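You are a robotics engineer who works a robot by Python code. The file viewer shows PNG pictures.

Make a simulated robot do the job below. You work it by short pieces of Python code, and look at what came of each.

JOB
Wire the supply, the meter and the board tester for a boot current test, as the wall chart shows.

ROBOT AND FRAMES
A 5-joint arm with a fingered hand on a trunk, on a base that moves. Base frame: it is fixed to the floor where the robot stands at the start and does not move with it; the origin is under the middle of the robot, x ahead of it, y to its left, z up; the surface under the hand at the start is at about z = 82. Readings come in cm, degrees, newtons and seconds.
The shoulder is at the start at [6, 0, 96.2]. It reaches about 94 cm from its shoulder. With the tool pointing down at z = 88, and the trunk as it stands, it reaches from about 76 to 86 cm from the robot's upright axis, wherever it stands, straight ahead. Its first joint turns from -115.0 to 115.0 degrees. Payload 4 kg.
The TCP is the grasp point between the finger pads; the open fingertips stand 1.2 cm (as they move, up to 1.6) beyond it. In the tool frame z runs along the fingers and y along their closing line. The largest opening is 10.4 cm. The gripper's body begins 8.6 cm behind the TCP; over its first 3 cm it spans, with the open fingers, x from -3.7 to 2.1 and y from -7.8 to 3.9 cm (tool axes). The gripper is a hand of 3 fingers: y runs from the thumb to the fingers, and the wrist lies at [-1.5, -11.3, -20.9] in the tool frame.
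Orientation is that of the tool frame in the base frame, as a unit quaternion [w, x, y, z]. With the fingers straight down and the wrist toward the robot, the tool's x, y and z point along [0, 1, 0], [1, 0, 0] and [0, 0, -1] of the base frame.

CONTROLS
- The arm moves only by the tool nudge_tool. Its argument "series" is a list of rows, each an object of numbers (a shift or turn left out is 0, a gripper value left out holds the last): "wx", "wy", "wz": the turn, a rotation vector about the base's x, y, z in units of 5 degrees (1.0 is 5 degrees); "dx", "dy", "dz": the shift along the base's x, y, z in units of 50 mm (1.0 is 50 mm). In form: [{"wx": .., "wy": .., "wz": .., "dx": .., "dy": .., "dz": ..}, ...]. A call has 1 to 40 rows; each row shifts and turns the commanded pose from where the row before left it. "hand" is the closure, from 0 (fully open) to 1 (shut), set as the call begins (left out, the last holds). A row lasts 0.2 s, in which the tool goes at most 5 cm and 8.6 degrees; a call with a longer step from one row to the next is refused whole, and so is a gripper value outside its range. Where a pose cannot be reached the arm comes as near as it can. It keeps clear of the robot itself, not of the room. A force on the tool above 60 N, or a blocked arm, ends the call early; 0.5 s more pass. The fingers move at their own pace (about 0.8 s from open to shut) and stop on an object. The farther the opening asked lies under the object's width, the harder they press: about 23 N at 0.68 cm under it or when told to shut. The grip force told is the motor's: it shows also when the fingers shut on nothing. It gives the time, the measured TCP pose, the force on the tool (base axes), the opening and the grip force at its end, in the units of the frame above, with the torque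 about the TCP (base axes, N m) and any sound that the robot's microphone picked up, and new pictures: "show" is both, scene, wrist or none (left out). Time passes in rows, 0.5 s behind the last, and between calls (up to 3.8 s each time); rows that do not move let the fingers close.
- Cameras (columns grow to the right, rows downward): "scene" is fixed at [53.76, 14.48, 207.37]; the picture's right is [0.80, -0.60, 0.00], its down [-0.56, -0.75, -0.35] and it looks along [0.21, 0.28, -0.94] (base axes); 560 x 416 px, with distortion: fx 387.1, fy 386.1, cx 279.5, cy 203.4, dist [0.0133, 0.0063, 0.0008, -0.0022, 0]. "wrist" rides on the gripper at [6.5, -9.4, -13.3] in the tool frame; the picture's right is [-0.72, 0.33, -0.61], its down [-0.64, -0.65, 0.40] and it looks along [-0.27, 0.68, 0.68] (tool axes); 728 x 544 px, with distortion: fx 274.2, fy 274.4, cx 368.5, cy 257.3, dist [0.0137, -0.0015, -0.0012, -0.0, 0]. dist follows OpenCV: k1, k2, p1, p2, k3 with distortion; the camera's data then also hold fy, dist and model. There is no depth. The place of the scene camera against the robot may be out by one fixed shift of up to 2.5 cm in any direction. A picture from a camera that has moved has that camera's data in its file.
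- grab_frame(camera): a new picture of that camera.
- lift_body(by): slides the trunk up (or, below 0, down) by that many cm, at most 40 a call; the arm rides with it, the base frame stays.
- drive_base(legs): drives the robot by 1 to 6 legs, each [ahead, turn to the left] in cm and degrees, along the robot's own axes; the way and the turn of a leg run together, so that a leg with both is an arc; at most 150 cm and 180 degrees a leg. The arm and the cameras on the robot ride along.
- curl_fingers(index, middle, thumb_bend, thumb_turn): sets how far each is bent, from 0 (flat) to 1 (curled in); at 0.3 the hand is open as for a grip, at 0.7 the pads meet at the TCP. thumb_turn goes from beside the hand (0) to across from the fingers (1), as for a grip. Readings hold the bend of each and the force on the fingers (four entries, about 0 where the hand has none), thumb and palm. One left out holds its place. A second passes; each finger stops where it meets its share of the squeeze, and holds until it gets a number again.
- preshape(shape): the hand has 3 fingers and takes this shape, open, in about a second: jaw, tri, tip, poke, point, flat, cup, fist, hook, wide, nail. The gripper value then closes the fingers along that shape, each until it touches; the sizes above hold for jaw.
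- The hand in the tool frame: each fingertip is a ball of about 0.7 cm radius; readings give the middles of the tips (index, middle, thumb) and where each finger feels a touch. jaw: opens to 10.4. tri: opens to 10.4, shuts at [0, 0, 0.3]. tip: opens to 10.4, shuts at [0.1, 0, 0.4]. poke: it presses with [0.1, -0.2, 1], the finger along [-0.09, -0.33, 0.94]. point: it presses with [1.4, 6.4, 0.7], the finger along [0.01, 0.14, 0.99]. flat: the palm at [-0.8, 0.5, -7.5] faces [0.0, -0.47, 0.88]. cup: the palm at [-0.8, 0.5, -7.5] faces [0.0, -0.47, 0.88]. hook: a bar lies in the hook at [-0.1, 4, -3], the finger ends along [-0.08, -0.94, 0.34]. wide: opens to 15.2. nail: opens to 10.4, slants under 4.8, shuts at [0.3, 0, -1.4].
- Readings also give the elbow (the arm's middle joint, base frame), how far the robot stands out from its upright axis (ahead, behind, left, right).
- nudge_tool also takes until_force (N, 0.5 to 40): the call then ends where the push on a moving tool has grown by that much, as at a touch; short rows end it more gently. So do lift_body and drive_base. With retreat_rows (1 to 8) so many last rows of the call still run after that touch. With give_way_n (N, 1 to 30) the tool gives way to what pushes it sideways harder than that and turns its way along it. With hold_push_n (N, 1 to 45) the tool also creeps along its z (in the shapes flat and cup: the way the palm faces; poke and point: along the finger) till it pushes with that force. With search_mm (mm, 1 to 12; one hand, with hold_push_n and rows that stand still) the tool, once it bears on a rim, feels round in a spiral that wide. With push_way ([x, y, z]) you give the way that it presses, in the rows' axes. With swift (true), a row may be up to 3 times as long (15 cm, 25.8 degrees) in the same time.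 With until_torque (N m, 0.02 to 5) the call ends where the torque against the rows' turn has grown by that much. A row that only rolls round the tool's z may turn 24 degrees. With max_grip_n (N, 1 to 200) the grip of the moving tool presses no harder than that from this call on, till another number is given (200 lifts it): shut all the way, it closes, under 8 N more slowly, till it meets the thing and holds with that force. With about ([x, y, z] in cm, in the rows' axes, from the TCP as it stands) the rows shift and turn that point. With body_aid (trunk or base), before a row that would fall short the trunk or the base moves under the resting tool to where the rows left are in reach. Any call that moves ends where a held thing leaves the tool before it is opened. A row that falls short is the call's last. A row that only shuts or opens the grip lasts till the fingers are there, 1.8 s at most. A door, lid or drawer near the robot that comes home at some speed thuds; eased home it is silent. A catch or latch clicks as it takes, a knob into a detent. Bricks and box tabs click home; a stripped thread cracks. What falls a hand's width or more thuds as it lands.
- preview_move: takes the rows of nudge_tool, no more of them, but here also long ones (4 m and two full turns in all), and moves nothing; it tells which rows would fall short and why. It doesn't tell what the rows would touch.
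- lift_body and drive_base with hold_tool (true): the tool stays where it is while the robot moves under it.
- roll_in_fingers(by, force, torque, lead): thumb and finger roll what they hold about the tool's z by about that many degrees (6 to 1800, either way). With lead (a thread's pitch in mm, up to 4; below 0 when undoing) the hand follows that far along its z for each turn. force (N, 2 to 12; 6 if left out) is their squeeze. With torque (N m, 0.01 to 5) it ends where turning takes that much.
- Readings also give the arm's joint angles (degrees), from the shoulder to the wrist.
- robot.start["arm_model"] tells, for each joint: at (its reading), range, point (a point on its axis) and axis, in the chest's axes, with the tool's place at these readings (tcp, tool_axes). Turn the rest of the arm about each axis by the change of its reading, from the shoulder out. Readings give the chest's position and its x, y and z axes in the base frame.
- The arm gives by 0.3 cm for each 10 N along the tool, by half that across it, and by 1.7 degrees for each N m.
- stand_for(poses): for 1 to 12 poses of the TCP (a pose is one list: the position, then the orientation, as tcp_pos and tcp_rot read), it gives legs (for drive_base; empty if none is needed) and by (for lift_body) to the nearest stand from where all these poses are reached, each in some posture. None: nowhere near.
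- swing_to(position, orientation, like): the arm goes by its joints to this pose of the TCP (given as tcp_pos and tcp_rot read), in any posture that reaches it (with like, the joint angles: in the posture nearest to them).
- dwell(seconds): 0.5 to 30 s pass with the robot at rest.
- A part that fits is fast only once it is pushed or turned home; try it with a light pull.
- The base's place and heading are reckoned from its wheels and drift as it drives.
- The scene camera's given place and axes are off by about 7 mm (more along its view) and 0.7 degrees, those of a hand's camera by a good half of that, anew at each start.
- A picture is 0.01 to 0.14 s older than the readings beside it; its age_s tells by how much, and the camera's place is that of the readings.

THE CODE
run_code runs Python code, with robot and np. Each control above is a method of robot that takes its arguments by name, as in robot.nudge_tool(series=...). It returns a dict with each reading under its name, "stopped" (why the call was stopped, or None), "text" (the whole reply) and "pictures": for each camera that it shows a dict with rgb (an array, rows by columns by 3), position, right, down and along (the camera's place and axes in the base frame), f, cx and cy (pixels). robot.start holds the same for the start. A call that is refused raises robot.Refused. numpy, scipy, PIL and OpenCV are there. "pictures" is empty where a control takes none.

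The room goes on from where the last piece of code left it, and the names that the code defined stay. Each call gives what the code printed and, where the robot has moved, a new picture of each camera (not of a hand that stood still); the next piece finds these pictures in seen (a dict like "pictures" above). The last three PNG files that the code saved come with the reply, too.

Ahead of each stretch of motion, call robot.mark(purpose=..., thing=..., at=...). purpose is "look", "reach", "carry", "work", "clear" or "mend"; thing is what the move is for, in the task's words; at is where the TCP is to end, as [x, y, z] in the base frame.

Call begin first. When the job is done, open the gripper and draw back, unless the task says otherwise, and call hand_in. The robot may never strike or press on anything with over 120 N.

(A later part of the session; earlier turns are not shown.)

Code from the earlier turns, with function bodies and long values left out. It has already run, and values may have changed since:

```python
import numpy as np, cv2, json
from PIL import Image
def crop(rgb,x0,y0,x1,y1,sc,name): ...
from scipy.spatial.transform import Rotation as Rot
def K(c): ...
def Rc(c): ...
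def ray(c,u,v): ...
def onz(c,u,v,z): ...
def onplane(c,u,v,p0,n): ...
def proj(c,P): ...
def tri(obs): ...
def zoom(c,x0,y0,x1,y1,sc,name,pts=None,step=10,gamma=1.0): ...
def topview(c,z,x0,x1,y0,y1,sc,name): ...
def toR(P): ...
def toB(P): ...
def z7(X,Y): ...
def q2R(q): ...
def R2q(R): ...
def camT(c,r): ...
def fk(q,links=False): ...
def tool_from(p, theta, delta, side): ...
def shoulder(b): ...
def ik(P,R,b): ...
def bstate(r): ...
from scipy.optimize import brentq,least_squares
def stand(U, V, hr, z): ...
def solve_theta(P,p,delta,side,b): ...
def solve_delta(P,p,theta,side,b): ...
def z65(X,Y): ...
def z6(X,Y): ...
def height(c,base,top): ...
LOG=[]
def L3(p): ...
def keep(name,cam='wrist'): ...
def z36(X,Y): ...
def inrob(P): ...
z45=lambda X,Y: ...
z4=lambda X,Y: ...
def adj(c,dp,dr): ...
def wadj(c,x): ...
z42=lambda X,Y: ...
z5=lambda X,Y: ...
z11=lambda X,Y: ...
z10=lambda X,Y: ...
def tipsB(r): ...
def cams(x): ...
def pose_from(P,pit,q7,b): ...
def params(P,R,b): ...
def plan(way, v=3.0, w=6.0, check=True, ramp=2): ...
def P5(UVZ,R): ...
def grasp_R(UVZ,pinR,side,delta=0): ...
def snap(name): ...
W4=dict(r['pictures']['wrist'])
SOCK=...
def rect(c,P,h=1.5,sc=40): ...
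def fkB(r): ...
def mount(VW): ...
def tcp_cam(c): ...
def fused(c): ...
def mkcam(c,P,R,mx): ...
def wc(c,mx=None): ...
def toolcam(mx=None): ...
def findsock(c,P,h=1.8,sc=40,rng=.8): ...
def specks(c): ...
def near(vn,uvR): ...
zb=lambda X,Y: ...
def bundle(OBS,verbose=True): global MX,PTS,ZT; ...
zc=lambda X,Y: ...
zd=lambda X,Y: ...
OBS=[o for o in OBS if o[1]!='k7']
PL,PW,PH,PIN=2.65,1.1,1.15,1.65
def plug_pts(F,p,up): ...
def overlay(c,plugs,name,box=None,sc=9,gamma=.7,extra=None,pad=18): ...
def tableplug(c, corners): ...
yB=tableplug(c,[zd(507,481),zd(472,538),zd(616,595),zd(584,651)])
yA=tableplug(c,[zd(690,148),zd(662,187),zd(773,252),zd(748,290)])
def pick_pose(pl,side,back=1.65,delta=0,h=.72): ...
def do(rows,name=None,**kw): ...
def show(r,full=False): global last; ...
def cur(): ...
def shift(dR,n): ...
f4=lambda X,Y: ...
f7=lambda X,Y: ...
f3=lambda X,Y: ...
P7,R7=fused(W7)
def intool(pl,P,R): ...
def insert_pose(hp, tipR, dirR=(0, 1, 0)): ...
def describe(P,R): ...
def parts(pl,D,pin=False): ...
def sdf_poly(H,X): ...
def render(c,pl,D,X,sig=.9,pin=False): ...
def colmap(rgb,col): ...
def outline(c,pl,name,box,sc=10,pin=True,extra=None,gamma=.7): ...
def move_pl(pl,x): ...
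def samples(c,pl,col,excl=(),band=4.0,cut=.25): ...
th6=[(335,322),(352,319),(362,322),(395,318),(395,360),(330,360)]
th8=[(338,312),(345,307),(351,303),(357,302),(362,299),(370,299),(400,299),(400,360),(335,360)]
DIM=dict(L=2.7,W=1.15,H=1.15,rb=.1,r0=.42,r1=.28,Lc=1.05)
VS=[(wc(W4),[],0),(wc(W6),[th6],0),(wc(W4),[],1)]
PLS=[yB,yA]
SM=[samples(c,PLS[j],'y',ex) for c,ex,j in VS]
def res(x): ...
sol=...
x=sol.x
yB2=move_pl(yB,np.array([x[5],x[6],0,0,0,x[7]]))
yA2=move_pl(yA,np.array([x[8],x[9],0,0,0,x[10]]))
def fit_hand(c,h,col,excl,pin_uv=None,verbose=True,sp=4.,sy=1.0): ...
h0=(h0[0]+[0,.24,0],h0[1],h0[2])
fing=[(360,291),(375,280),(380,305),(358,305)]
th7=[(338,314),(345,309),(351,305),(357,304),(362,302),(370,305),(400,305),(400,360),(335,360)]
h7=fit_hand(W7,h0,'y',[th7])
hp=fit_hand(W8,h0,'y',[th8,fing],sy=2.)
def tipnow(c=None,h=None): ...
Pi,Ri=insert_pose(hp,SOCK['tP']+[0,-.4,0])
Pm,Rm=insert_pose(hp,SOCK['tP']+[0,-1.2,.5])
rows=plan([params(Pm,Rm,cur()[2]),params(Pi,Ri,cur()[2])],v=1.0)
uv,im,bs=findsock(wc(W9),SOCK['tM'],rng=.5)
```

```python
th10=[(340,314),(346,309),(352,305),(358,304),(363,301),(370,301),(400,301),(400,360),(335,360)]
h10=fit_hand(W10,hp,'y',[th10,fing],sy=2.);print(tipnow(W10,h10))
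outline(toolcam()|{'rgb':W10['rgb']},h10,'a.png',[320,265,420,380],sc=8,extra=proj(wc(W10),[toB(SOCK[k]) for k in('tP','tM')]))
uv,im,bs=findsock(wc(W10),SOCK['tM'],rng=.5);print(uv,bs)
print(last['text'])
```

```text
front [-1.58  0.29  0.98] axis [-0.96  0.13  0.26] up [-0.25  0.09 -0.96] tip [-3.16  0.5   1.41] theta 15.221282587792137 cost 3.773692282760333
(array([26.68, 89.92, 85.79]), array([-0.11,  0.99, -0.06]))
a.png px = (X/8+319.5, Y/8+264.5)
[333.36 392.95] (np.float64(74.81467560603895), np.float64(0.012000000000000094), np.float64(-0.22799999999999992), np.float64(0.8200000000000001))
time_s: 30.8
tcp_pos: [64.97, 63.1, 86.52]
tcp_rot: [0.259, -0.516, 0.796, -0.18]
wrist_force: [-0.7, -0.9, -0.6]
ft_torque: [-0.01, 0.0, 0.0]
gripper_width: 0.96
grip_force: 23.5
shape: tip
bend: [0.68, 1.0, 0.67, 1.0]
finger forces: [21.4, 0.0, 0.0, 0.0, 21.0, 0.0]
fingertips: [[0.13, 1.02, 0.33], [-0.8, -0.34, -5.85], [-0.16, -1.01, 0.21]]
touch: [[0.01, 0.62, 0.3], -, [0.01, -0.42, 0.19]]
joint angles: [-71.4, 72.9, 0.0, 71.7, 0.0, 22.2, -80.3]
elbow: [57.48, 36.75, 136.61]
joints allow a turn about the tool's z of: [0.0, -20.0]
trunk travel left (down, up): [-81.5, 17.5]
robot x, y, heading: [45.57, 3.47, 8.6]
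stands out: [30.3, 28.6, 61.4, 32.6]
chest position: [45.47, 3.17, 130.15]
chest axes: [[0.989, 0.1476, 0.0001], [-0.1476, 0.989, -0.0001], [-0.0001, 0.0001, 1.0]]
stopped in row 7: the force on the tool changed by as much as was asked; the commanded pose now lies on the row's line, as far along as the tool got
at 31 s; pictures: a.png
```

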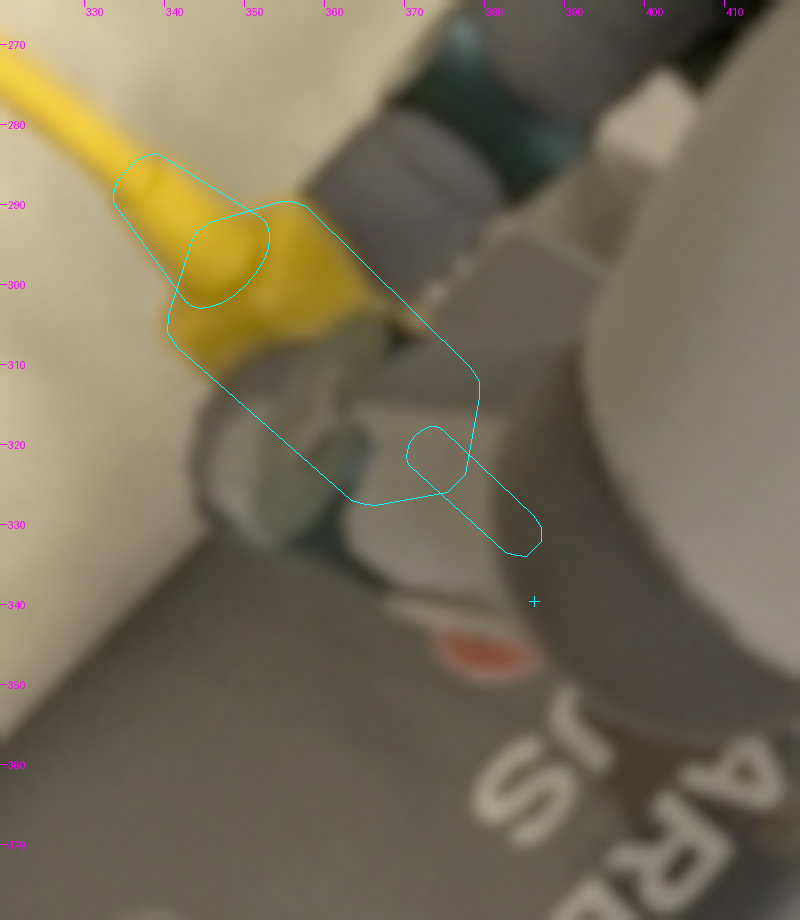

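```python
r=robot.dwell(seconds=1.0);show(r,True)
for r in LOG: print(r['time_s'],toR(r['wrist_force']),r['ft_torque'])
```

```text
t 31.8 tcpR [26.76 86.61 86.63] F_R [-1.19 -1.79 -0.8 ] T [-0.01, 0.0, 0.02] w 0.97 grip 23.5 stopped None
  q [-71.4, 72.7, 0.0, 71.8, 0.0, 22.1, -80.4] base [45.57, 3.47, 8.6] chest z 130.15 ff [21.6, 0.0, 0.0, 0.0, 21.1, 0.0] tips [[0.13, 1.02, 0.33], [-0.8, -0.34, -5.85], [-0.16, -1.01, 0.21]]
   mean force [-1.24, -1.89, -0.48]
   touch [[0.06, 0.68, 0.33], None, [-0.03, -0.45, 0.18]]
time_s: 31.8
tcp_pos: [65.06, 63.12, 86.63]
tcp_rot: [0.26, -0.516, 0.796, -0.18]
wrist_force: [-1.9, -1.0, -0.8]
mean force: [-1.24, -1.89, -0.48]
ft_torque: [-0.01, 0.0, 0.02]
gripper_width: 0.97
grip_force: 23.5
shape: tip
bend: [0.68, 1.0, 0.67, 1.0]
finger forces: [21.6, 0.0, 0.0, 0.0, 21.1, 0.0]
fingertips: [[0.13, 1.02, 0.33], [-0.8, -0.34, -5.85], [-0.16, -1.01, 0.21]]
touch: [[0.06, 0.68, 0.33], -, [-0.03, -0.45, 0.18]]
joint angles: [-71.4, 72.7, 0.0, 71.8, 0.0, 22.1, -80.4]
elbow: [57.48, 36.75, 136.61]
trunk travel left (down, up): [-81.5, 17.5]
robot x, y, heading: [45.57, 3.47, 8.6]
stands out: [30.3, 28.6, 61.4, 32.6]
chest position: [45.47, 3.19, 130.15]
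chest axes: [[0.989, 0.1476, 0.0001], [-0.1476, 0.989, -0.0002], [-0.0001, 0.0002, 1.0]]
2.9 [ 0.   0.  -0.1] [0.04, 0.02, -0.01]
8.5 [-0.22 -0.23  0.6 ] [0.02, 0.0, 0.0]
10.5 [-0.22 -0.01 -0.3 ] [-0.02, 0.03, 0.02]
13.4 [-0.38  0.7  -0.4 ] [0.04, 0.02, -0.03]
14.3 [-0.64  0.33  1.  ] [0.01, 0.01, 0.0]
16.2 [-0.12  0.85 -0.3 ] [0.0, 0.03, 0.0]
17.9 [-0.21 -0.46  0.2 ] [0.05, 0.02, 0.01]
19.6 [-0.72  0.06  0.7 ] [-0.01, -0.02, -0.01]
20.6 [ 0.3  -0.97  1.5 ] [0.03, -0.05, 0.01]
26.5 [ 0.41 -0.12  1.  ] [0.0, -0.04, -0.01]
29.0 [0.49 0.15 0.2 ] [0.0, -0.02, 0.01]
30.8 [-0.18 -1.13 -0.6 ] [-0.01, 0.0, 0.0]
31.8 [-1.19 -1.79 -0.8 ] [-0.01, 0.0, 0.02]
at 32 s; pictures: scene, wrist
```

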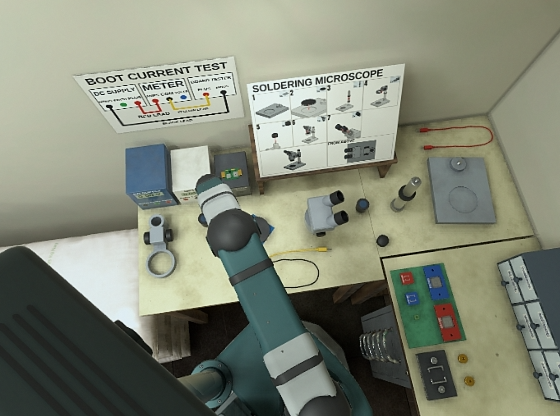

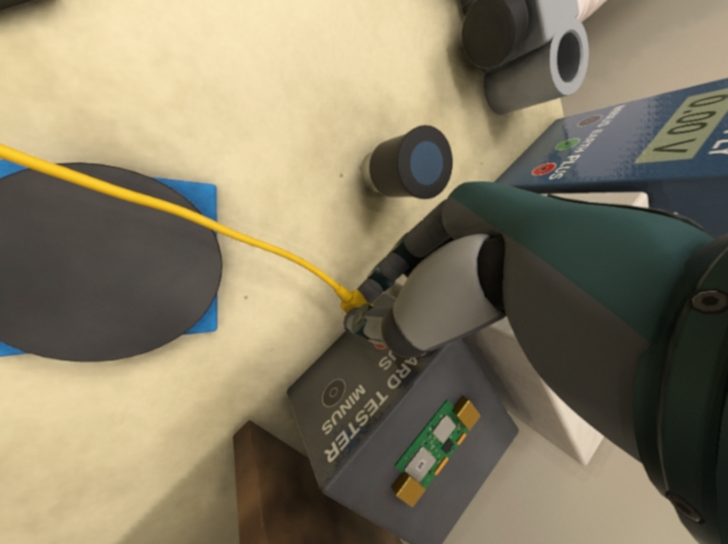

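```python
def still(n=3): return [{} for i in range(n)]
def mf(): return toR(last['mean force'])
do(shift([.2,0,.06],2)+still(4),'W11');print('meanF',mf())
h11=fit_hand(W11,h10,'y',[th10,fing],sy=2.);print(tipnow(W11,h11))
outline(toolcam()|{'rgb':W11['rgb']},h11,'a.png',[320,265,420,380],sc=8,extra=proj(wc(W11),[toB(SOCK[k]) for k in('tP','tM')]))
uv,im,bs=findsock(wc(W11),SOCK['tM'],rng=.5);print(uv,bs)
```

```text
t 33.1 tcpR [27.04 86.64 86.61] F_R [-0.17 -0.32  0.8 ] T [-0.01, 0.02, 0.0] w 0.97 grip 23.4 stopped None
  q [-71.3, 72.7, 0.0, 72.1, 0.0, 21.9, -80.5] base [45.57, 3.47, 8.6] chest z 130.15 ff [21.3, 0.0, 0.0, 0.0, 21.2, 0.1] tips [[0.13, 1.02, 0.33], [-0.8, -0.34, -5.85], [-0.16, -1.01, 0.21]]
   mean force [0.11, -0.11, -0.1]
   touch [[-0.01, 0.73, 0.3], None, [0.06, -0.44, 0.21]]
meanF [ 0.15 -0.04 -0.1 ]
front [-1.57  0.28  1.  ] axis [-0.95  0.13  0.27] up [-0.26  0.1  -0.96] tip [-3.15  0.49  1.45] theta 15.900942974614502 cost 3.2937760678863874
(array([26.89, 90.02, 85.84]), array([-0.1 ,  0.99, -0.07]))
a.png px = (X/8+319.5, Y/8+264.5)
[335.73 389.95] (np.float64(73.84830653109776), np.float64(-0.05199999999999991), np.float64(-0.06799999999999992), np.float64(0.8200000000000001))
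at 33 s; pictures: scene, wrist, a.png
```

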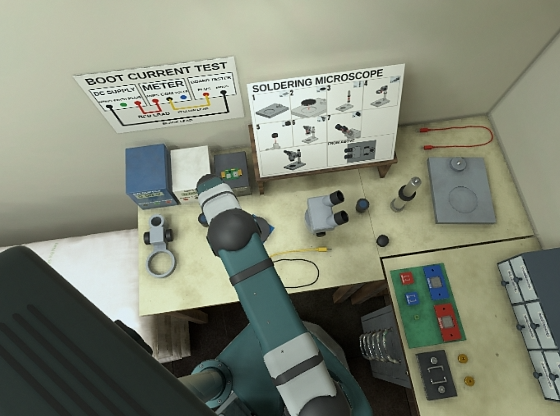

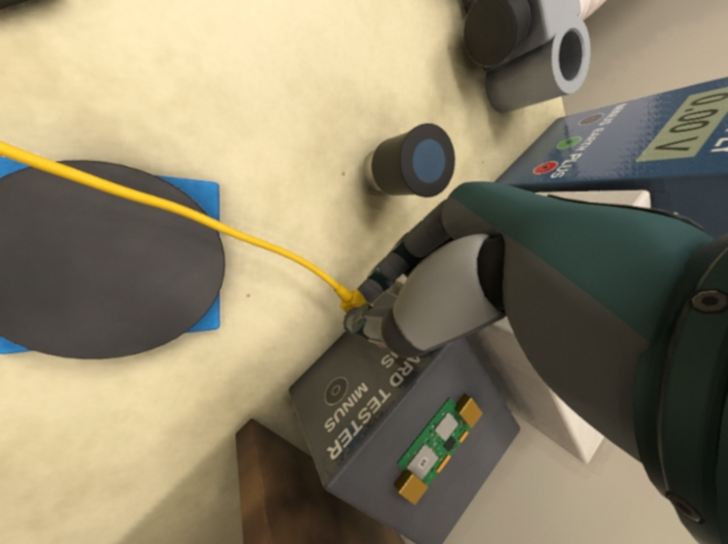

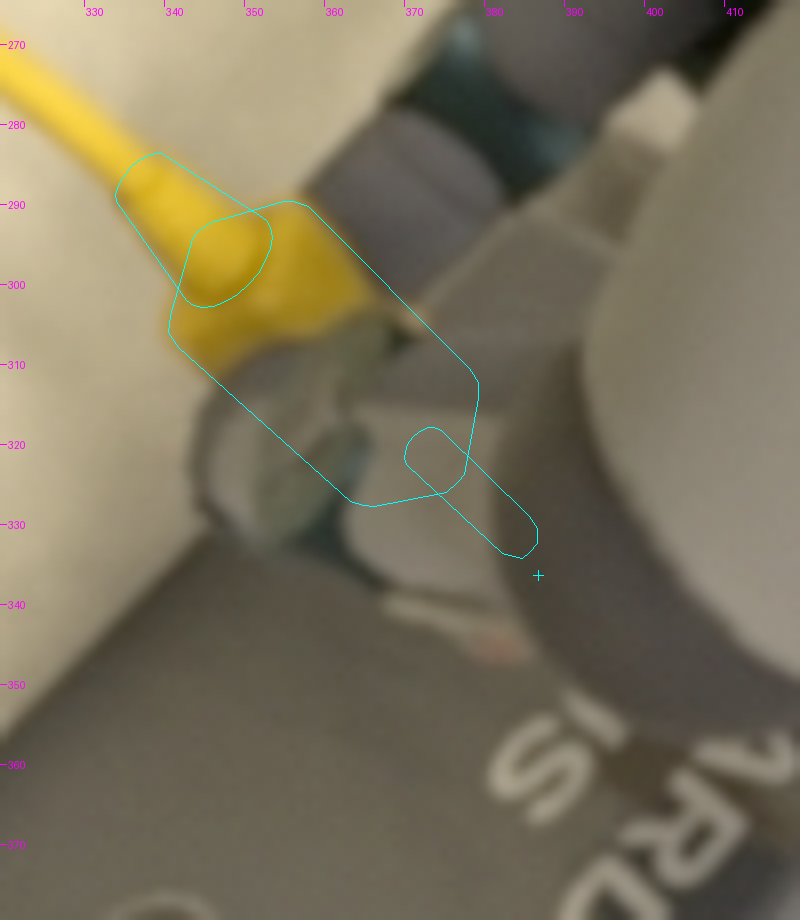

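```python
hp=h11;t0,_=tipnow()
Pi,Ri=insert_pose(hp,t0+[.05,0,.12]);describe(Pi,Ri)
rows=plan([params(Pi,Ri,cur()[2])],v=.3,w=3,ramp=1)
do(rows+shift([0,.8,0],8),'W12',until_force=3);print(tipnow(W12),SOCK['tP'])
h12=fit_hand(W12,h11,'y',[th10,fing],sy=2.);print(tipnow(W12,h12))
outline(toolcam()|{'rgb':W12['rgb']},h12,'a.png',[320,265,420,380],sc=8,extra=proj(wc(W12),[toB(SOCK[k]) for k in('tP','tM')]))
uv,im,bs=findsock(wc(W12),SOCK['tM'],rng=.5);print(uv,bs)
```

```text
tcp [26.78 86.56 86.42] y dip 30.4 q [-71.2   71.22   0.    76.5    0.    14.2  -74.48] D 59.1 cam [ 28.33  75.66 100.03]
rows 4 qmin [-71.21  71.22   0.    72.99   0.    14.17 -79.53  59.13] qmax [-71.19  72.31   0.    76.52   0.    20.56 -74.49  60.24]
t 35.5 tcpR [26.76 86.76 86.57] F_R [-0.74 -1.77 -0.5 ] T [-0.03, 0.04, -0.02] w 0.97 grip 23.0 stopped stopped in row 9: the force on the tool changed by as much as was asked; the commanded pose now lies on the row's line, as far along as the tool got
  q [-71.2, 71.5, 0.0, 75.7, 0.0, 14.8, -74.7] base [45.57, 3.47, 8.6] chest z 130.15 ff [20.3, 0.0, 0.1, 0.1, 20.5, 0.1] tips [[0.13, 1.02, 0.33], [-0.8, -0.34, -5.85], [0.19, -0.99, 0.15]]
   touch [[0.09, 0.76, 0.35], None, [0.18, -0.51, 0.17]]
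   stopped in row 9 the force on the tool changed by as much as was asked; the commanded pose now lies on the row's line, as far along as the tool got
(array([26.96, 90.21, 86.06]), array([-0.,  1., -0.])) [27.02 90.07 86.14]
front [-1.43  0.03  1.03] axis [-0.96 -0.04  0.29] up [-0.29  0.   -0.96] tip [-3.01 -0.05  1.52] theta 16.998266875804376 cost 11.886135720512135
(array([27.46, 90.03, 86.23]), array([0.15, 0.99, 0.07]))
a.png px = (X/8+319.5, Y/8+264.5)
[339.29 391.43] (np.float64(72.23056977378822), np.float64(-0.03599999999999991), np.float64(-0.08399999999999992), np.float64(0.8200000000000001))
at 35 s; pictures: scene, wrist, a.png
```

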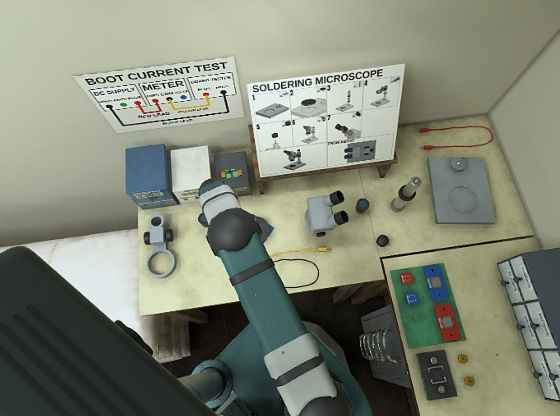

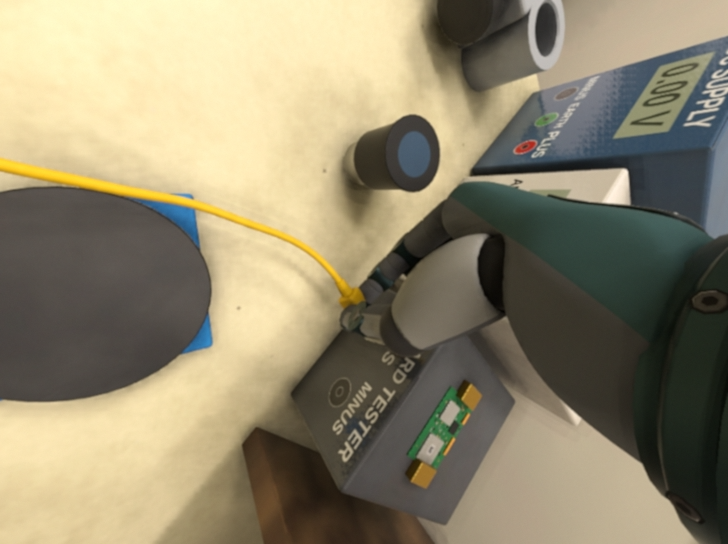

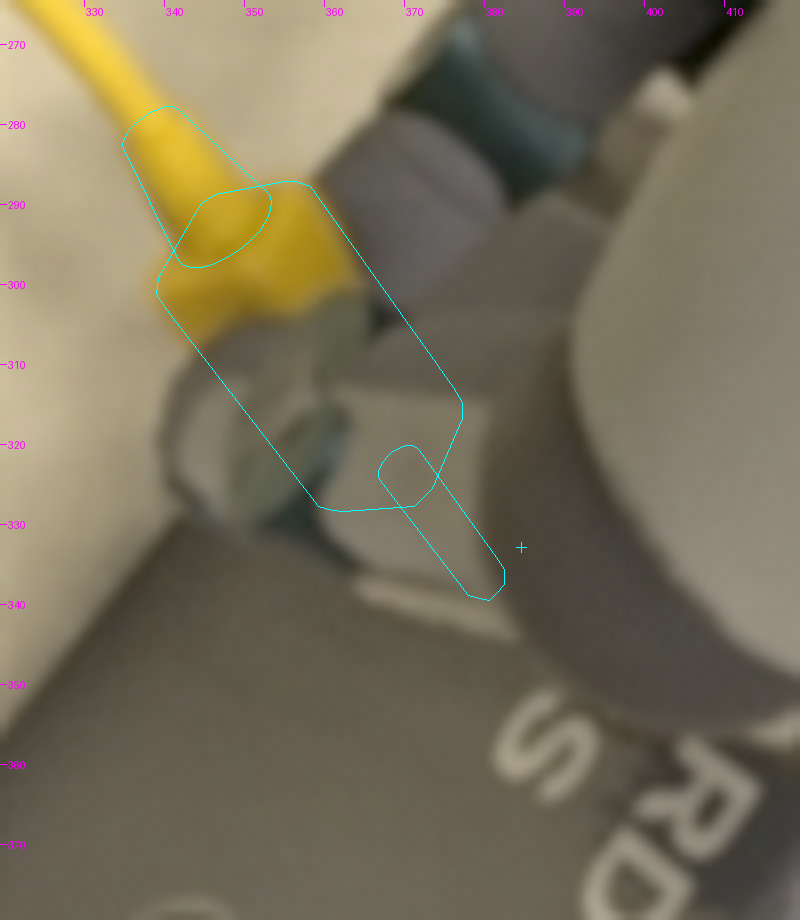

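```python
def set_ang(h,theta,yaw,side=-1):
    t,a=np.radians(theta),np.radians(yaw);p=np.array([side*np.cos(t)*np.cos(a),np.sin(a),np.sin(t)*np.cos(a)])
    up=h[2]-p*(h[2]@p);return (h[0]-1.6*h[1]+1.6*p,p,up/np.linalg.norm(up))
def fit2(c,h,col,excl,theta,verbose=True,side=-1):
    T=toolcam()|{'rgb':c['rgb']};ti,tt=np.array(c['r']['fingertips'][0]),np.array(c['r']['fingertips'][2]);mid=(ti+tt)/2
    x=np.array([0,0,0,0,np.degrees(np.arcsin(h[1][1]))])
    def mk(x):
        g=set_ang(h,theta,x[4],side);return (g[0]+x[:3],g[1],Rot.from_rotvec(g[1]*np.radians(x[3])).apply(g[2]))
    for it in range(2):
        X,m=samples(T,mk(x),col,excl)
        def res(x):
            pl=mk(x);l=np.cross(pl[2],pl[1]);l*=np.sign(l[1])
            return np.concatenate([(render(T,pl,DIM,X,sig=1.2)[0]-m)/.2,[(l@(pl[0]-mid)-.08)/.02,x[3]/8]])
        sol=least_squares(res,x,x_scale=[.1,.1,.1,2,2]);x=sol.x
    g=mk(x)
    if verbose: print('theta',theta,'yaw %.1f roll %.1f'%(x[4],x[3]),'dx %.2f'%(ti[0]-tt[0]),'front',g[0],'tip',g[0]+PIN*g[1],'cost %.1f'%sol.cost)
    return g
th12=[(337,311),(344,306),(350,302),(356,301),(361,298),(370,298),(400,298),(400,360),(335,360)]
HH={}
for vn,ex in[('W6',[th6]),('W7',[th7]),('W8',[th8,fing]),('W9',[th8,fing]),('W10',[th10,fing]),('W11',[th10,fing]),('W12',[th12,fing])]:
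    c=globals()[vn];print(vn)
    if vn=='W6': print(intool(yB2,*fused(c)));continue
    for t_ in(10,16,22):
        g=fit2(c,h0,'y',ex,t_);HH[vn,t_]=g
        if vn not in('W7','W8'):
            bs=findsock(wc(c),SOCK['tM'],rng=.5)[2];print('      tip-socket',tipnow(c,g)[0]-SOCK['tP']-[bs[1],0,bs[2]])
```

```text
W6
(array([-1.52, -0.23,  1.08]), array([-0.96,  0.02,  0.27]), array([-0.27,  0.  , -0.96]))
W7
theta 10 yaw -0.0 roll -1.8 dx 0.15 front [-1.56  0.06  0.83] tip [-3.18  0.06  1.12] cost 48.1
theta 16 yaw 4.8 roll -2.2 dx 0.15 front [-1.46  0.2   0.99] tip [-3.04  0.34  1.44] cost 43.3
theta 22 yaw 9.7 roll -1.8 dx 0.15 front [-1.31  0.33  1.12] tip [-2.82  0.6   1.72] cost 39.5
W8
theta 10 yaw -4.2 roll 0.9 dx 0.03 front [-1.61 -0.03  0.85] tip [-3.23 -0.15  1.13] cost 47.5
theta 16 yaw 1.1 roll -1.0 dx 0.03 front [-1.53  0.13  1.01] tip [-3.11  0.16  1.46] cost 41.9
theta 22 yaw 7.2 roll 1.6 dx 0.03 front [-1.39  0.32  1.14] tip [-2.91  0.53  1.75] cost 33.8
W9
theta 10 yaw -4.1 roll 0.9 dx 0.03 front [-1.59 -0.03  0.83] tip [-3.21 -0.15  1.12] cost 28.3
      tip-socket [-0.19 -0.49  0.59]
theta 16 yaw 1.0 roll -0.9 dx 0.03 front [-1.5   0.12  0.99] tip [-3.09  0.15  1.45] cost 23.3
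      tip-socket [-0.24 -0.51  0.13]
theta 22 yaw 6.6 roll -0.4 dx 0.03 front [-1.37  0.28  1.13] tip [-2.89  0.47  1.74] cost 18.9
      tip-socket [-0.33 -0.62 -0.33]
W10
theta 10 yaw 3.8 roll -4.3 dx 0.29 front [-1.66  0.19  0.82] tip [-3.28  0.3   1.1 ] cost 24.1
      tip-socket [-0.37 -0.1   0.26]
theta 16 yaw 8.5 roll -4.4 dx 0.29 front [-1.55  0.32  0.97] tip [-3.12  0.56  1.42] cost 20.4
      tip-socket [-0.39 -0.18 -0.17]
theta 22 yaw 13.3 roll -3.0 dx 0.29 front [-1.39  0.44  1.08] tip [-2.88  0.82  1.68] cost 17.0
      tip-socket [-0.44 -0.33 -0.58]
W11
theta 10 yaw 2.8 roll -3.6 dx 0.29 front [-1.68  0.16  0.83] tip [-3.3   0.24  1.12] cost 25.0
      tip-socket [-0.07  0.01  0.2 ]
theta 16 yaw 7.6 roll -4.4 dx 0.29 front [-1.57  0.29  0.98] tip [-3.14  0.51  1.43] cost 20.6
      tip-socket [-0.1  -0.06 -0.24]
theta 22 yaw 12.5 roll -3.0 dx 0.29 front [-1.41  0.43  1.1 ] tip [-2.9   0.78  1.7 ] cost 16.6
      tip-socket [-0.15 -0.21 -0.66]
W12
theta 10 yaw -9.7 roll 3.3 dx -0.06 front [-1.51 -0.19  0.86] tip [-3.11 -0.47  1.15] cost 37.4
      tip-socket [ 0.65 -0.1   0.72]
theta 16 yaw -4.0 roll 2.0 dx -0.06 front [-1.44 -0.02  1.02] tip [-3.03 -0.14  1.48] cost 32.9
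      tip-socket [ 0.54 -0.04  0.26]
theta 22 yaw 1.8 roll 0.4 dx -0.06 front [-1.33  0.15  1.16] tip [-2.86  0.2   1.78] cost 27.2
      tip-socket [ 0.42 -0.08 -0.2 ]
at 35 s; pictures: none, as the robot has not moved
```

```python
hp=fit2(W12,h0,'y',[th12,fing],12.)
t0,_=tipnow(W12);print(t0)
tgt=SOCK['tP']+[-.05,0,-.1]
Pa,Ra=cur()[:2];Pa=Pa+toB([0,-.25,0])
Pi,Ri=insert_pose(hp,tgt+[0,-.35,0]);describe(Pi,Ri)
robot.mark(purpose='mend',thing='line up yellow plug with board tester PLUS',at=L3(Pi))
rows=plan([params(Pa,Ra,cur()[2]),params(Pi,Ri,cur()[2])],v=.3,w=4,ramp=1)
do(rows,'W13');h13=fit2(W13,h0,'y',[th12,fing],12.)
def rel(c,h,k,ref):
    bs=findsock(wc(c),SOCK[ref],rng=.5)[2];t,a=tipnow(c,h);d=t-SOCK[k]-[bs[1],0,bs[2]];print('tip-socket',d,'axis',a,'ring off',np.round(bs[1:3],2));return d
d=rel(W13,h13,'tP','tM')
outline(toolcam()|{'rgb':W13['rgb']},h13,'a.png',[320,265,420,380],sc=8,extra=proj(wc(W13),[toB(SOCK[k]) for k in('tP','tM')]))
```

```text
theta 12.0 yaw -7.8 roll 3.3 dx -0.06 front [-1.49 -0.14  0.92] tip [-3.09 -0.36  1.26] cost 35.8
[27.59 90.   86.63]
tcp [26.69 86.41 86.57] y dip 36.4 q [-71.69  76.67   0.    61.97   0.    36.36 -84.46] D 63.3 cam [ 28.33  78.81 102.26]
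rows 7 qmin [-71.69  71.21   0.    61.99   0.    14.5  -84.47  59.21] qmax [-71.16  76.66   0.    76.26   0.    36.34 -74.65  63.34]
t 37.1 tcpR [26.62 86.36 86.73] F_R [ 0.63 -0.11 -0.1 ] T [0.02, 0.01, 0.0] w 0.97 grip 22.8 stopped None
  q [-71.7, 76.6, 0.0, 62.0, 0.0, 36.2, -84.1] base [45.57, 3.47, 8.6] chest z 130.15 ff [21.3, 0.0, 0.1, 0.0, 21.2, 0.0] tips [[0.16, 1.08, 0.3], [-0.8, -0.34, -5.85], [0.11, -0.93, 0.18]]
   touch [[0.07, 0.69, 0.36], None, [0.03, -0.48, 0.19]]
theta 12.0 yaw -2.2 roll 0.1 dx 0.05 front [-1.6   0.08  0.96] tip [-3.22  0.02  1.3 ] cost 27.8
tip-socket [-0.37 -0.33 -0.11] axis [-0.07  1.   -0.06] ring off [ 0.03 -0.12]
a.png px = (X/8+319.5, Y/8+264.5)
at 37 s; pictures: scene, wrist, a.png
```

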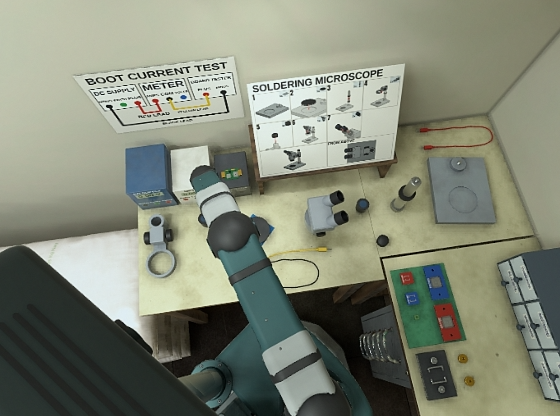

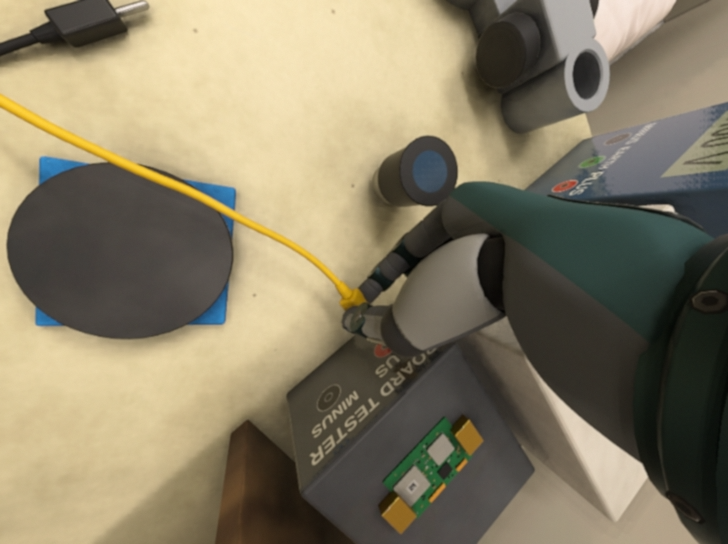

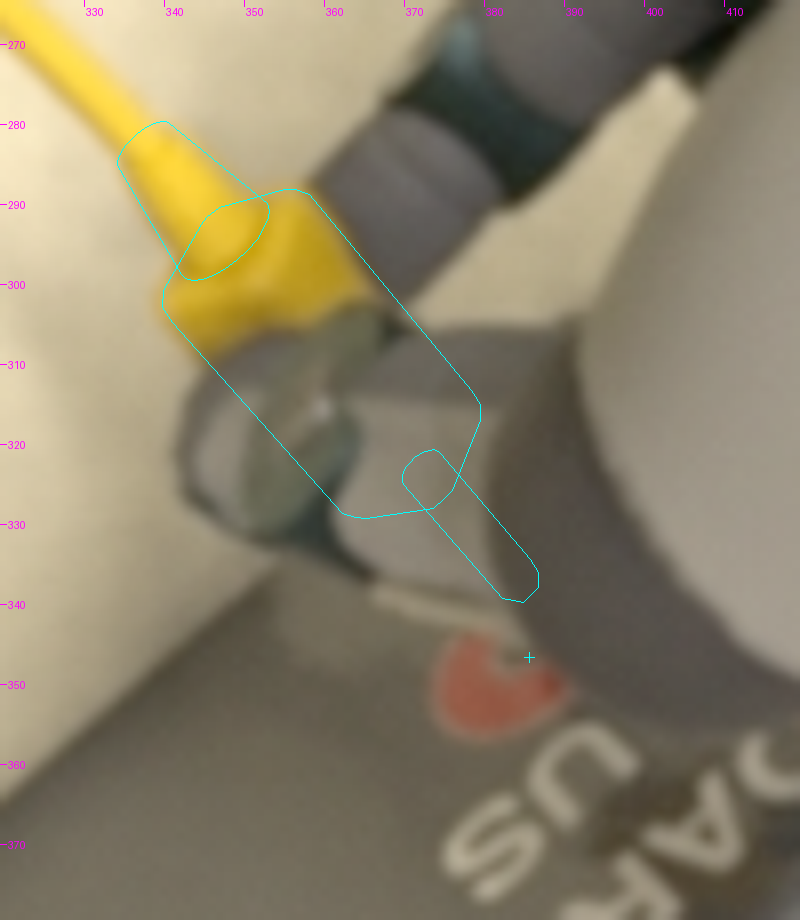

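```python
hp=h13;t0,_=tipnow(W13)
Pi,Ri=insert_pose(hp,tipnow()[0]+[.35,.05,.08]);describe(Pi,Ri)
rows=plan([params(Pi,Ri,cur()[2])],v=.3,w=4,ramp=1)
do(rows,'W14');h14=fit2(W14,h0,'y',[th12,fing],12.);d=rel(W14,h14,'tP','tM')
robot.mark(purpose='work',thing='push yellow plug into board tester PLUS',at=L3(cur()[0]+toB([0,1.9,0])))
do(shift([-d[0],0,-d[2]],1)+shift([0,.9,0],12),'W15',until_force=2);h15=fit2(W15,h0,'y',[th12,fing],12.);d=rel(W15,h15,'tP','tM')
outline(toolcam()|{'rgb':W15['rgb']},h15,'a.png',[320,265,420,380],sc=8,extra=proj(wc(W15),[toB(SOCK[k]) for k in('tP','tM')]))
```

```text
tcp [26.82 86.45 86.57] y dip 35.0 q [-71.42  74.72   0.    66.53   0.    30.06 -80.12] D 62.1 cam [ 28.27  77.83 101.74]
rows 3 qmin [-71.61  74.71   0.    63.39   0.    30.04 -83.06  62.12] qmax [-71.42  75.97   0.    66.55   0.    34.61 -80.13  62.98]
t 38.1 tcpR [26.83 86.53 86.49] F_R [-0.49 -0.15 -0.6 ] T [0.01, 0.0, -0.01] w 0.97 grip 21.8 stopped None
  q [-71.4, 75.0, 0.0, 66.1, 0.0, 30.2, -80.4] base [45.57, 3.47, 8.6] chest z 130.15 ff [21.2, 0.0, 0.0, 0.0, 21.1, 0.1] tips [[0.16, 1.08, 0.3], [-0.8, -0.34, -5.85], [0.11, -0.93, 0.18]]
   touch [[0.07, 0.67, 0.26], None, [0.08, -0.52, 0.23]]
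theta 12.0 yaw -1.9 roll -0.1 dx 0.05 front [-1.6   0.09  0.96] tip [-3.22  0.04  1.3 ] cost 25.8
tip-socket [ 0.04 -0.15 -0.18] axis [-0.01  1.   -0.  ] ring off [ 0.01 -0.07]
t 40.1 tcpR [26.64 86.83 86.73] F_R [-0.17 -1.35  0.  ] T [0.03, 0.02, 0.0] w 0.97 grip 22.6 stopped stopped in row 8: the force on the tool changed by as much as was asked; the commanded pose now lies on the row's line, as far along as the tool got
  q [-71.5, 75.2, 0.0, 65.1, 0.0, 31.0, -80.3] base [45.57, 3.47, 8.6] chest z 130.15 ff [21.2, 0.0, 0.0, 0.0, 21.3, 0.0] tips [[0.1, 1.05, 0.36], [-0.8, -0.34, -5.85], [0.11, -0.93, 0.18]]
   touch [[0.07, 0.77, 0.31], None, [0.16, -0.5, 0.2]]
   stopped in row 8 the force on the tool changed by as much as was asked; the commanded pose now lies on the row's line, as far along as the tool got
theta 12.0 yaw -2.0 roll -0.0 dx -0.01 front [-1.58  0.07  0.95] tip [-3.19  0.02  1.29] cost 23.5
tip-socket [-0.08  0.11  0.07] axis [-0.01  1.   -0.  ] ring off [-0.04 -0.05]
a.png px = (X/8+319.5, Y/8+264.5)
at 40 s; pictures: scene, wrist, a.png
```

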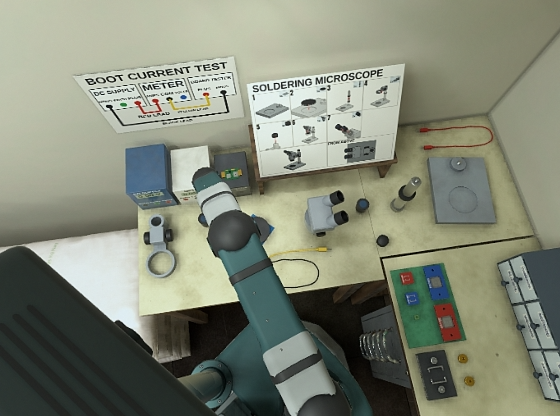

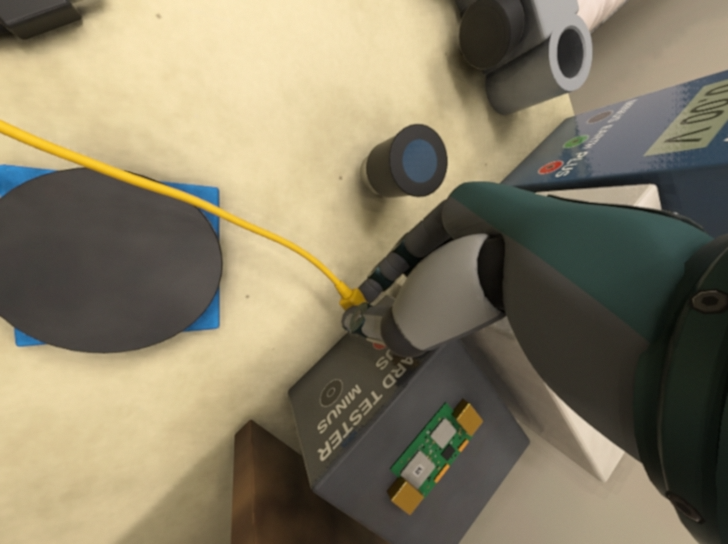

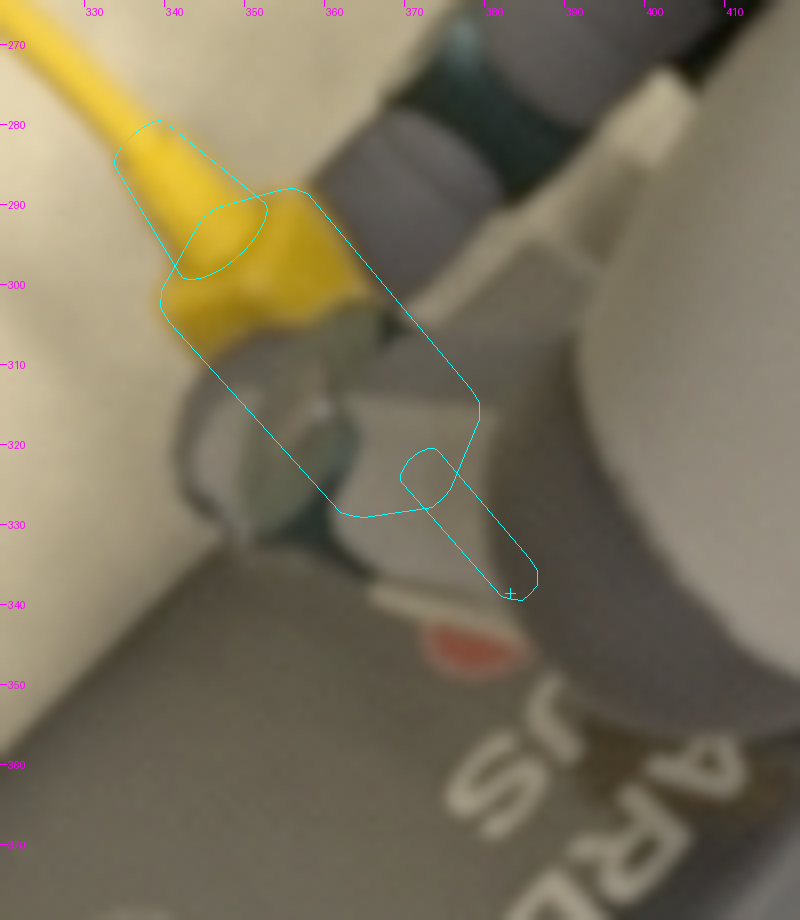

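```python
do(shift([0.03,1.4,-.03],14),'W16',until_force=9);h16=fit2(W16,h0,'y',[th12,fing],12.);d=rel(W16,h16,'tP','tM')
outline(toolcam()|{'rgb':W16['rgb']},h16,'a.png',[320,265,420,380],sc=8,extra=proj(wc(W16),[toB(SOCK[k]) for k in('tP','tM')]))
```

```text
t 43.1 tcpR [26.71 87.92 86.71] F_R [ 0.86 -7.4   1.4 ] T [-0.02, -0.04, -0.05] w 0.97 grip 22.9 stopped None
  q [-71.2, 77.4, 0.0, 60.4, 0.0, 33.7, -80.6] base [45.56, 3.47, 8.6] chest z 130.19 ff [19.9, 0.0, 0.1, 0.1, 21.9, 0.0] tips [[0.1, 1.05, 0.36], [-0.8, -0.34, -5.85], [0.14, -0.96, 0.26]]
   touch [[0.08, 0.63, 0.28], None, [0.1, -0.51, 0.19]]
theta 12.0 yaw -2.1 roll 0.0 dx -0.04 front [-1.47  0.06  0.94] tip [-3.08 -0.    1.28] cost 28.3
tip-socket [-0.14  1.07  0.04] axis [-0.  1. -0.] ring off [-0.04 -0.12]
a.png px = (X/8+319.5, Y/8+264.5)
at 43 s; pictures: scene, wrist, a.png
```

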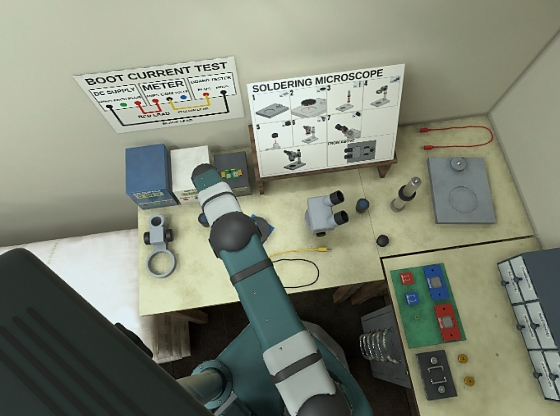

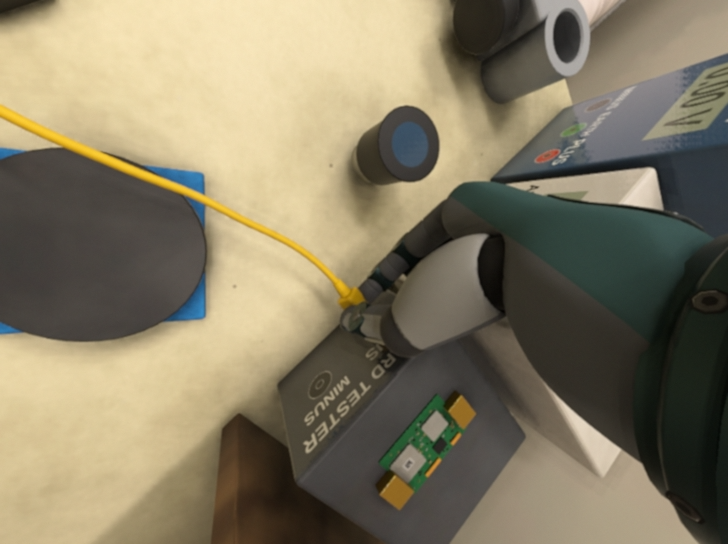

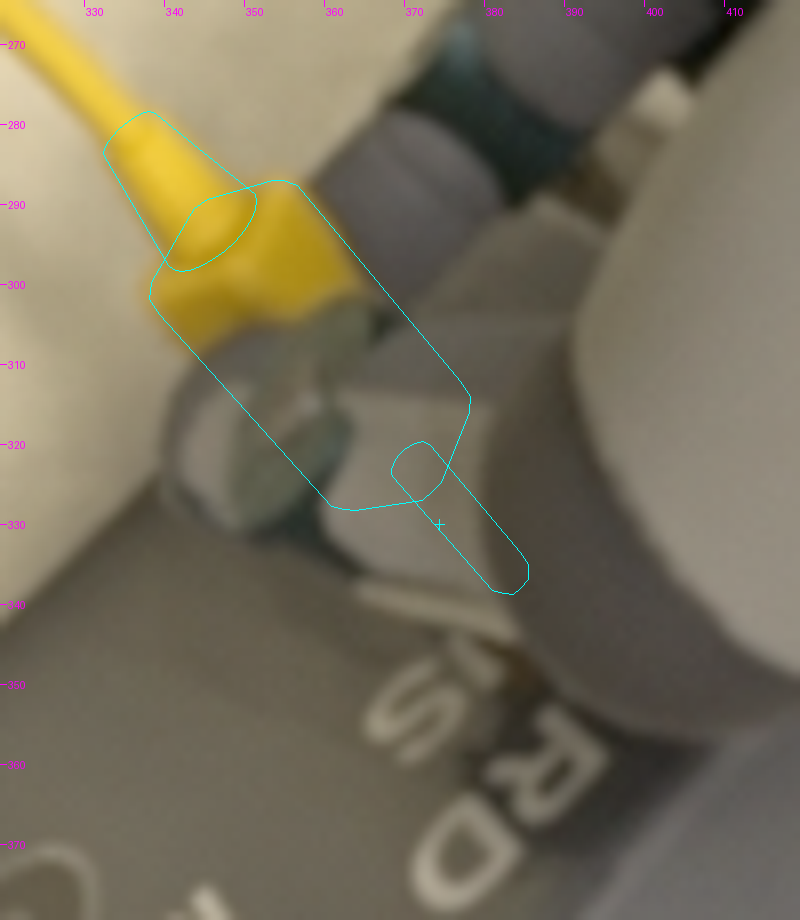

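```python
do(shift([0.05,1.2,0],12),'W17',until_force=7);h17=fit2(W17,h0,'y',[th12,fing],12.);d=rel(W17,h17,'tP','tM')
outline(toolcam()|{'rgb':W17['rgb']},h17,'a.png',[320,265,420,380],sc=8,extra=proj(wc(W17),[toB(SOCK[k]) for k in('tP','tM')]))
```

```text
t 45.4 tcpR [26.62 88.43 86.73] F_R [-0.71 -6.2   2.8 ] T [-0.01, -0.01, -0.07] w 1.01 grip 23.3 stopped stopped in row 9: the force on the tool changed by as much as was asked; the commanded pose now lies on the row's line, as far along as the tool got
  q [-71.0, 78.0, 0.0, 59.0, 0.0, 34.4, -80.7] base [45.57, 3.47, 8.6] chest z 130.18 ff [20.8, 0.0, 0.0, 0.1, 22.6, 0.1] tips [[0.26, 1.04, 0.25], [-0.8, -0.34, -5.85], [0.13, -0.95, 0.17]]
   touch [[0.2, 0.54, 0.3], None, [0.09, -0.61, 0.15]]
   heard snap
   stopped in row 9 the force on the tool changed by as much as was asked; the commanded pose now lies on the row's line, as far along as the tool got
theta 12.0 yaw -0.4 roll -1.1 dx 0.13 front [-1.49  0.1   0.95] tip [-3.1   0.08  1.29] cost 30.6
tip-socket [-0.17  1.56  0.06] axis [-0.03  1.   -0.02] ring off [-0.04 -0.15]
a.png px = (X/8+319.5, Y/8+264.5)
at 45 s; pictures: scene, wrist, a.png
```

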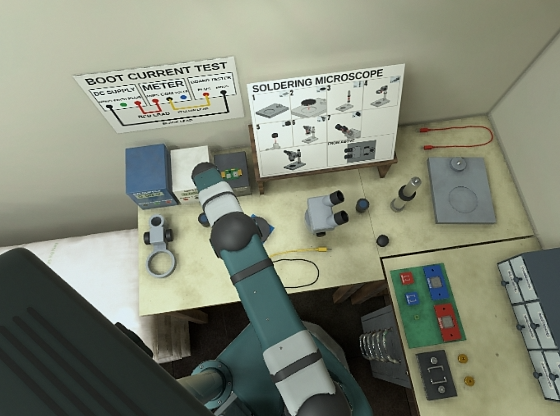

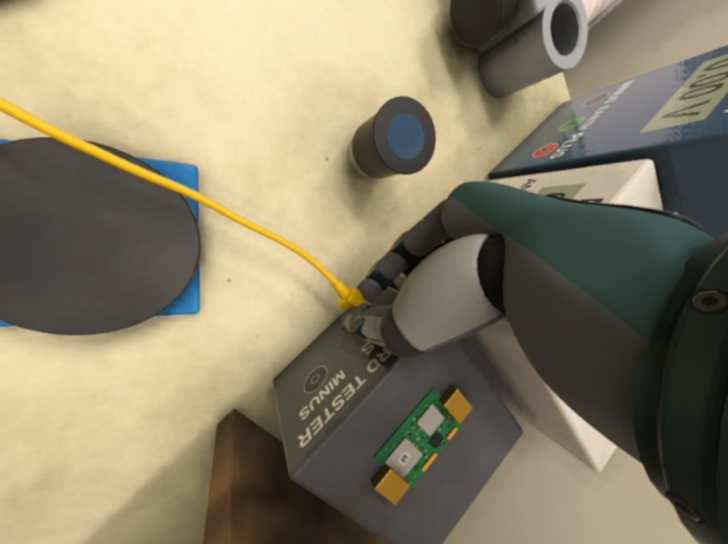

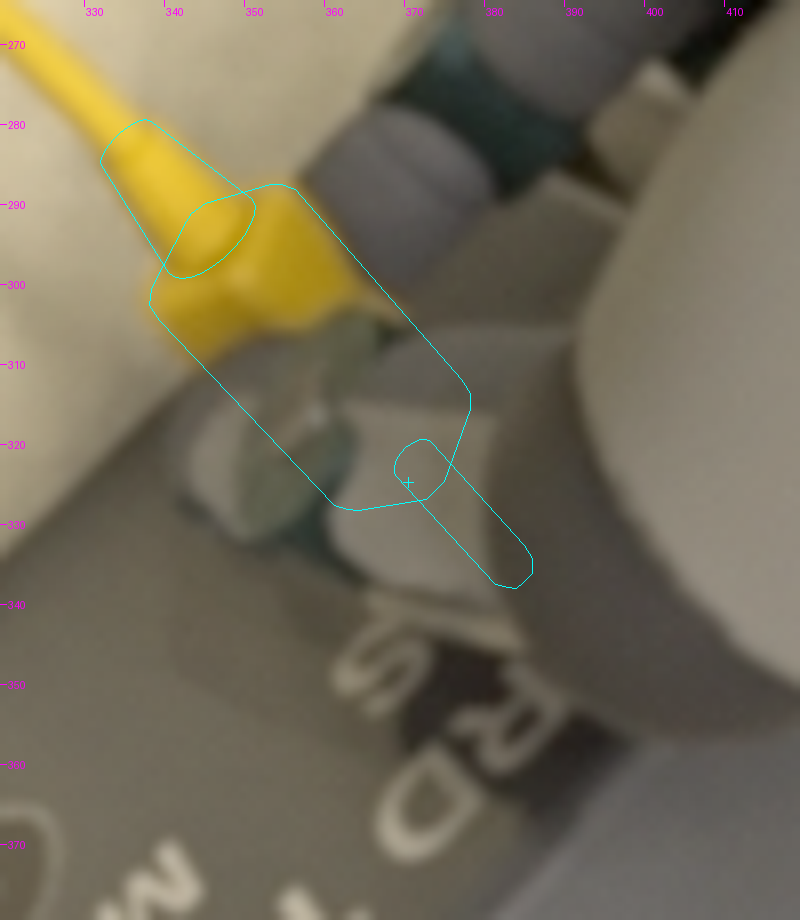

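```python
do(shift([0,-.33,0],3)+still(3),'W18',until_force=9);print('meanF',mf());h18=fit2(W18,h0,'y',[th12,fing],12.);d=rel(W18,h18,'tP','tM')
```

```text
t 46.8 tcpR [26.64 88.27 86.77] F_R [0.62 1.37 1.3 ] T [0.04, -0.04, -0.02] w 1.0 grip 22.9 stopped None
  q [-71.0, 77.4, 0.0, 60.3, 0.0, 33.6, -80.7] base [45.57, 3.47, 8.6] chest z 130.17 ff [20.3, 0.1, 0.0, 0.0, 21.5, 0.0] tips [[0.1, 1.04, 0.33], [-0.8, -0.34, -5.85], [-0.07, -0.97, 0.24]]
   mean force [1.1, 0.54, 0.96]
   touch [[0.08, 0.6, 0.34], None, [-0.02, -0.59, 0.2]]
meanF [0.71 1.   0.96]
theta 12.0 yaw 0.8 roll -1.9 dx 0.17 front [-1.61  0.13  0.94] tip [-3.22  0.15  1.28] cost 25.5
tip-socket [-0.2   1.53  0.08] axis [-0.04  1.   -0.03] ring off [ 0.04 -0.16]
at 47 s; pictures: scene, wrist
```

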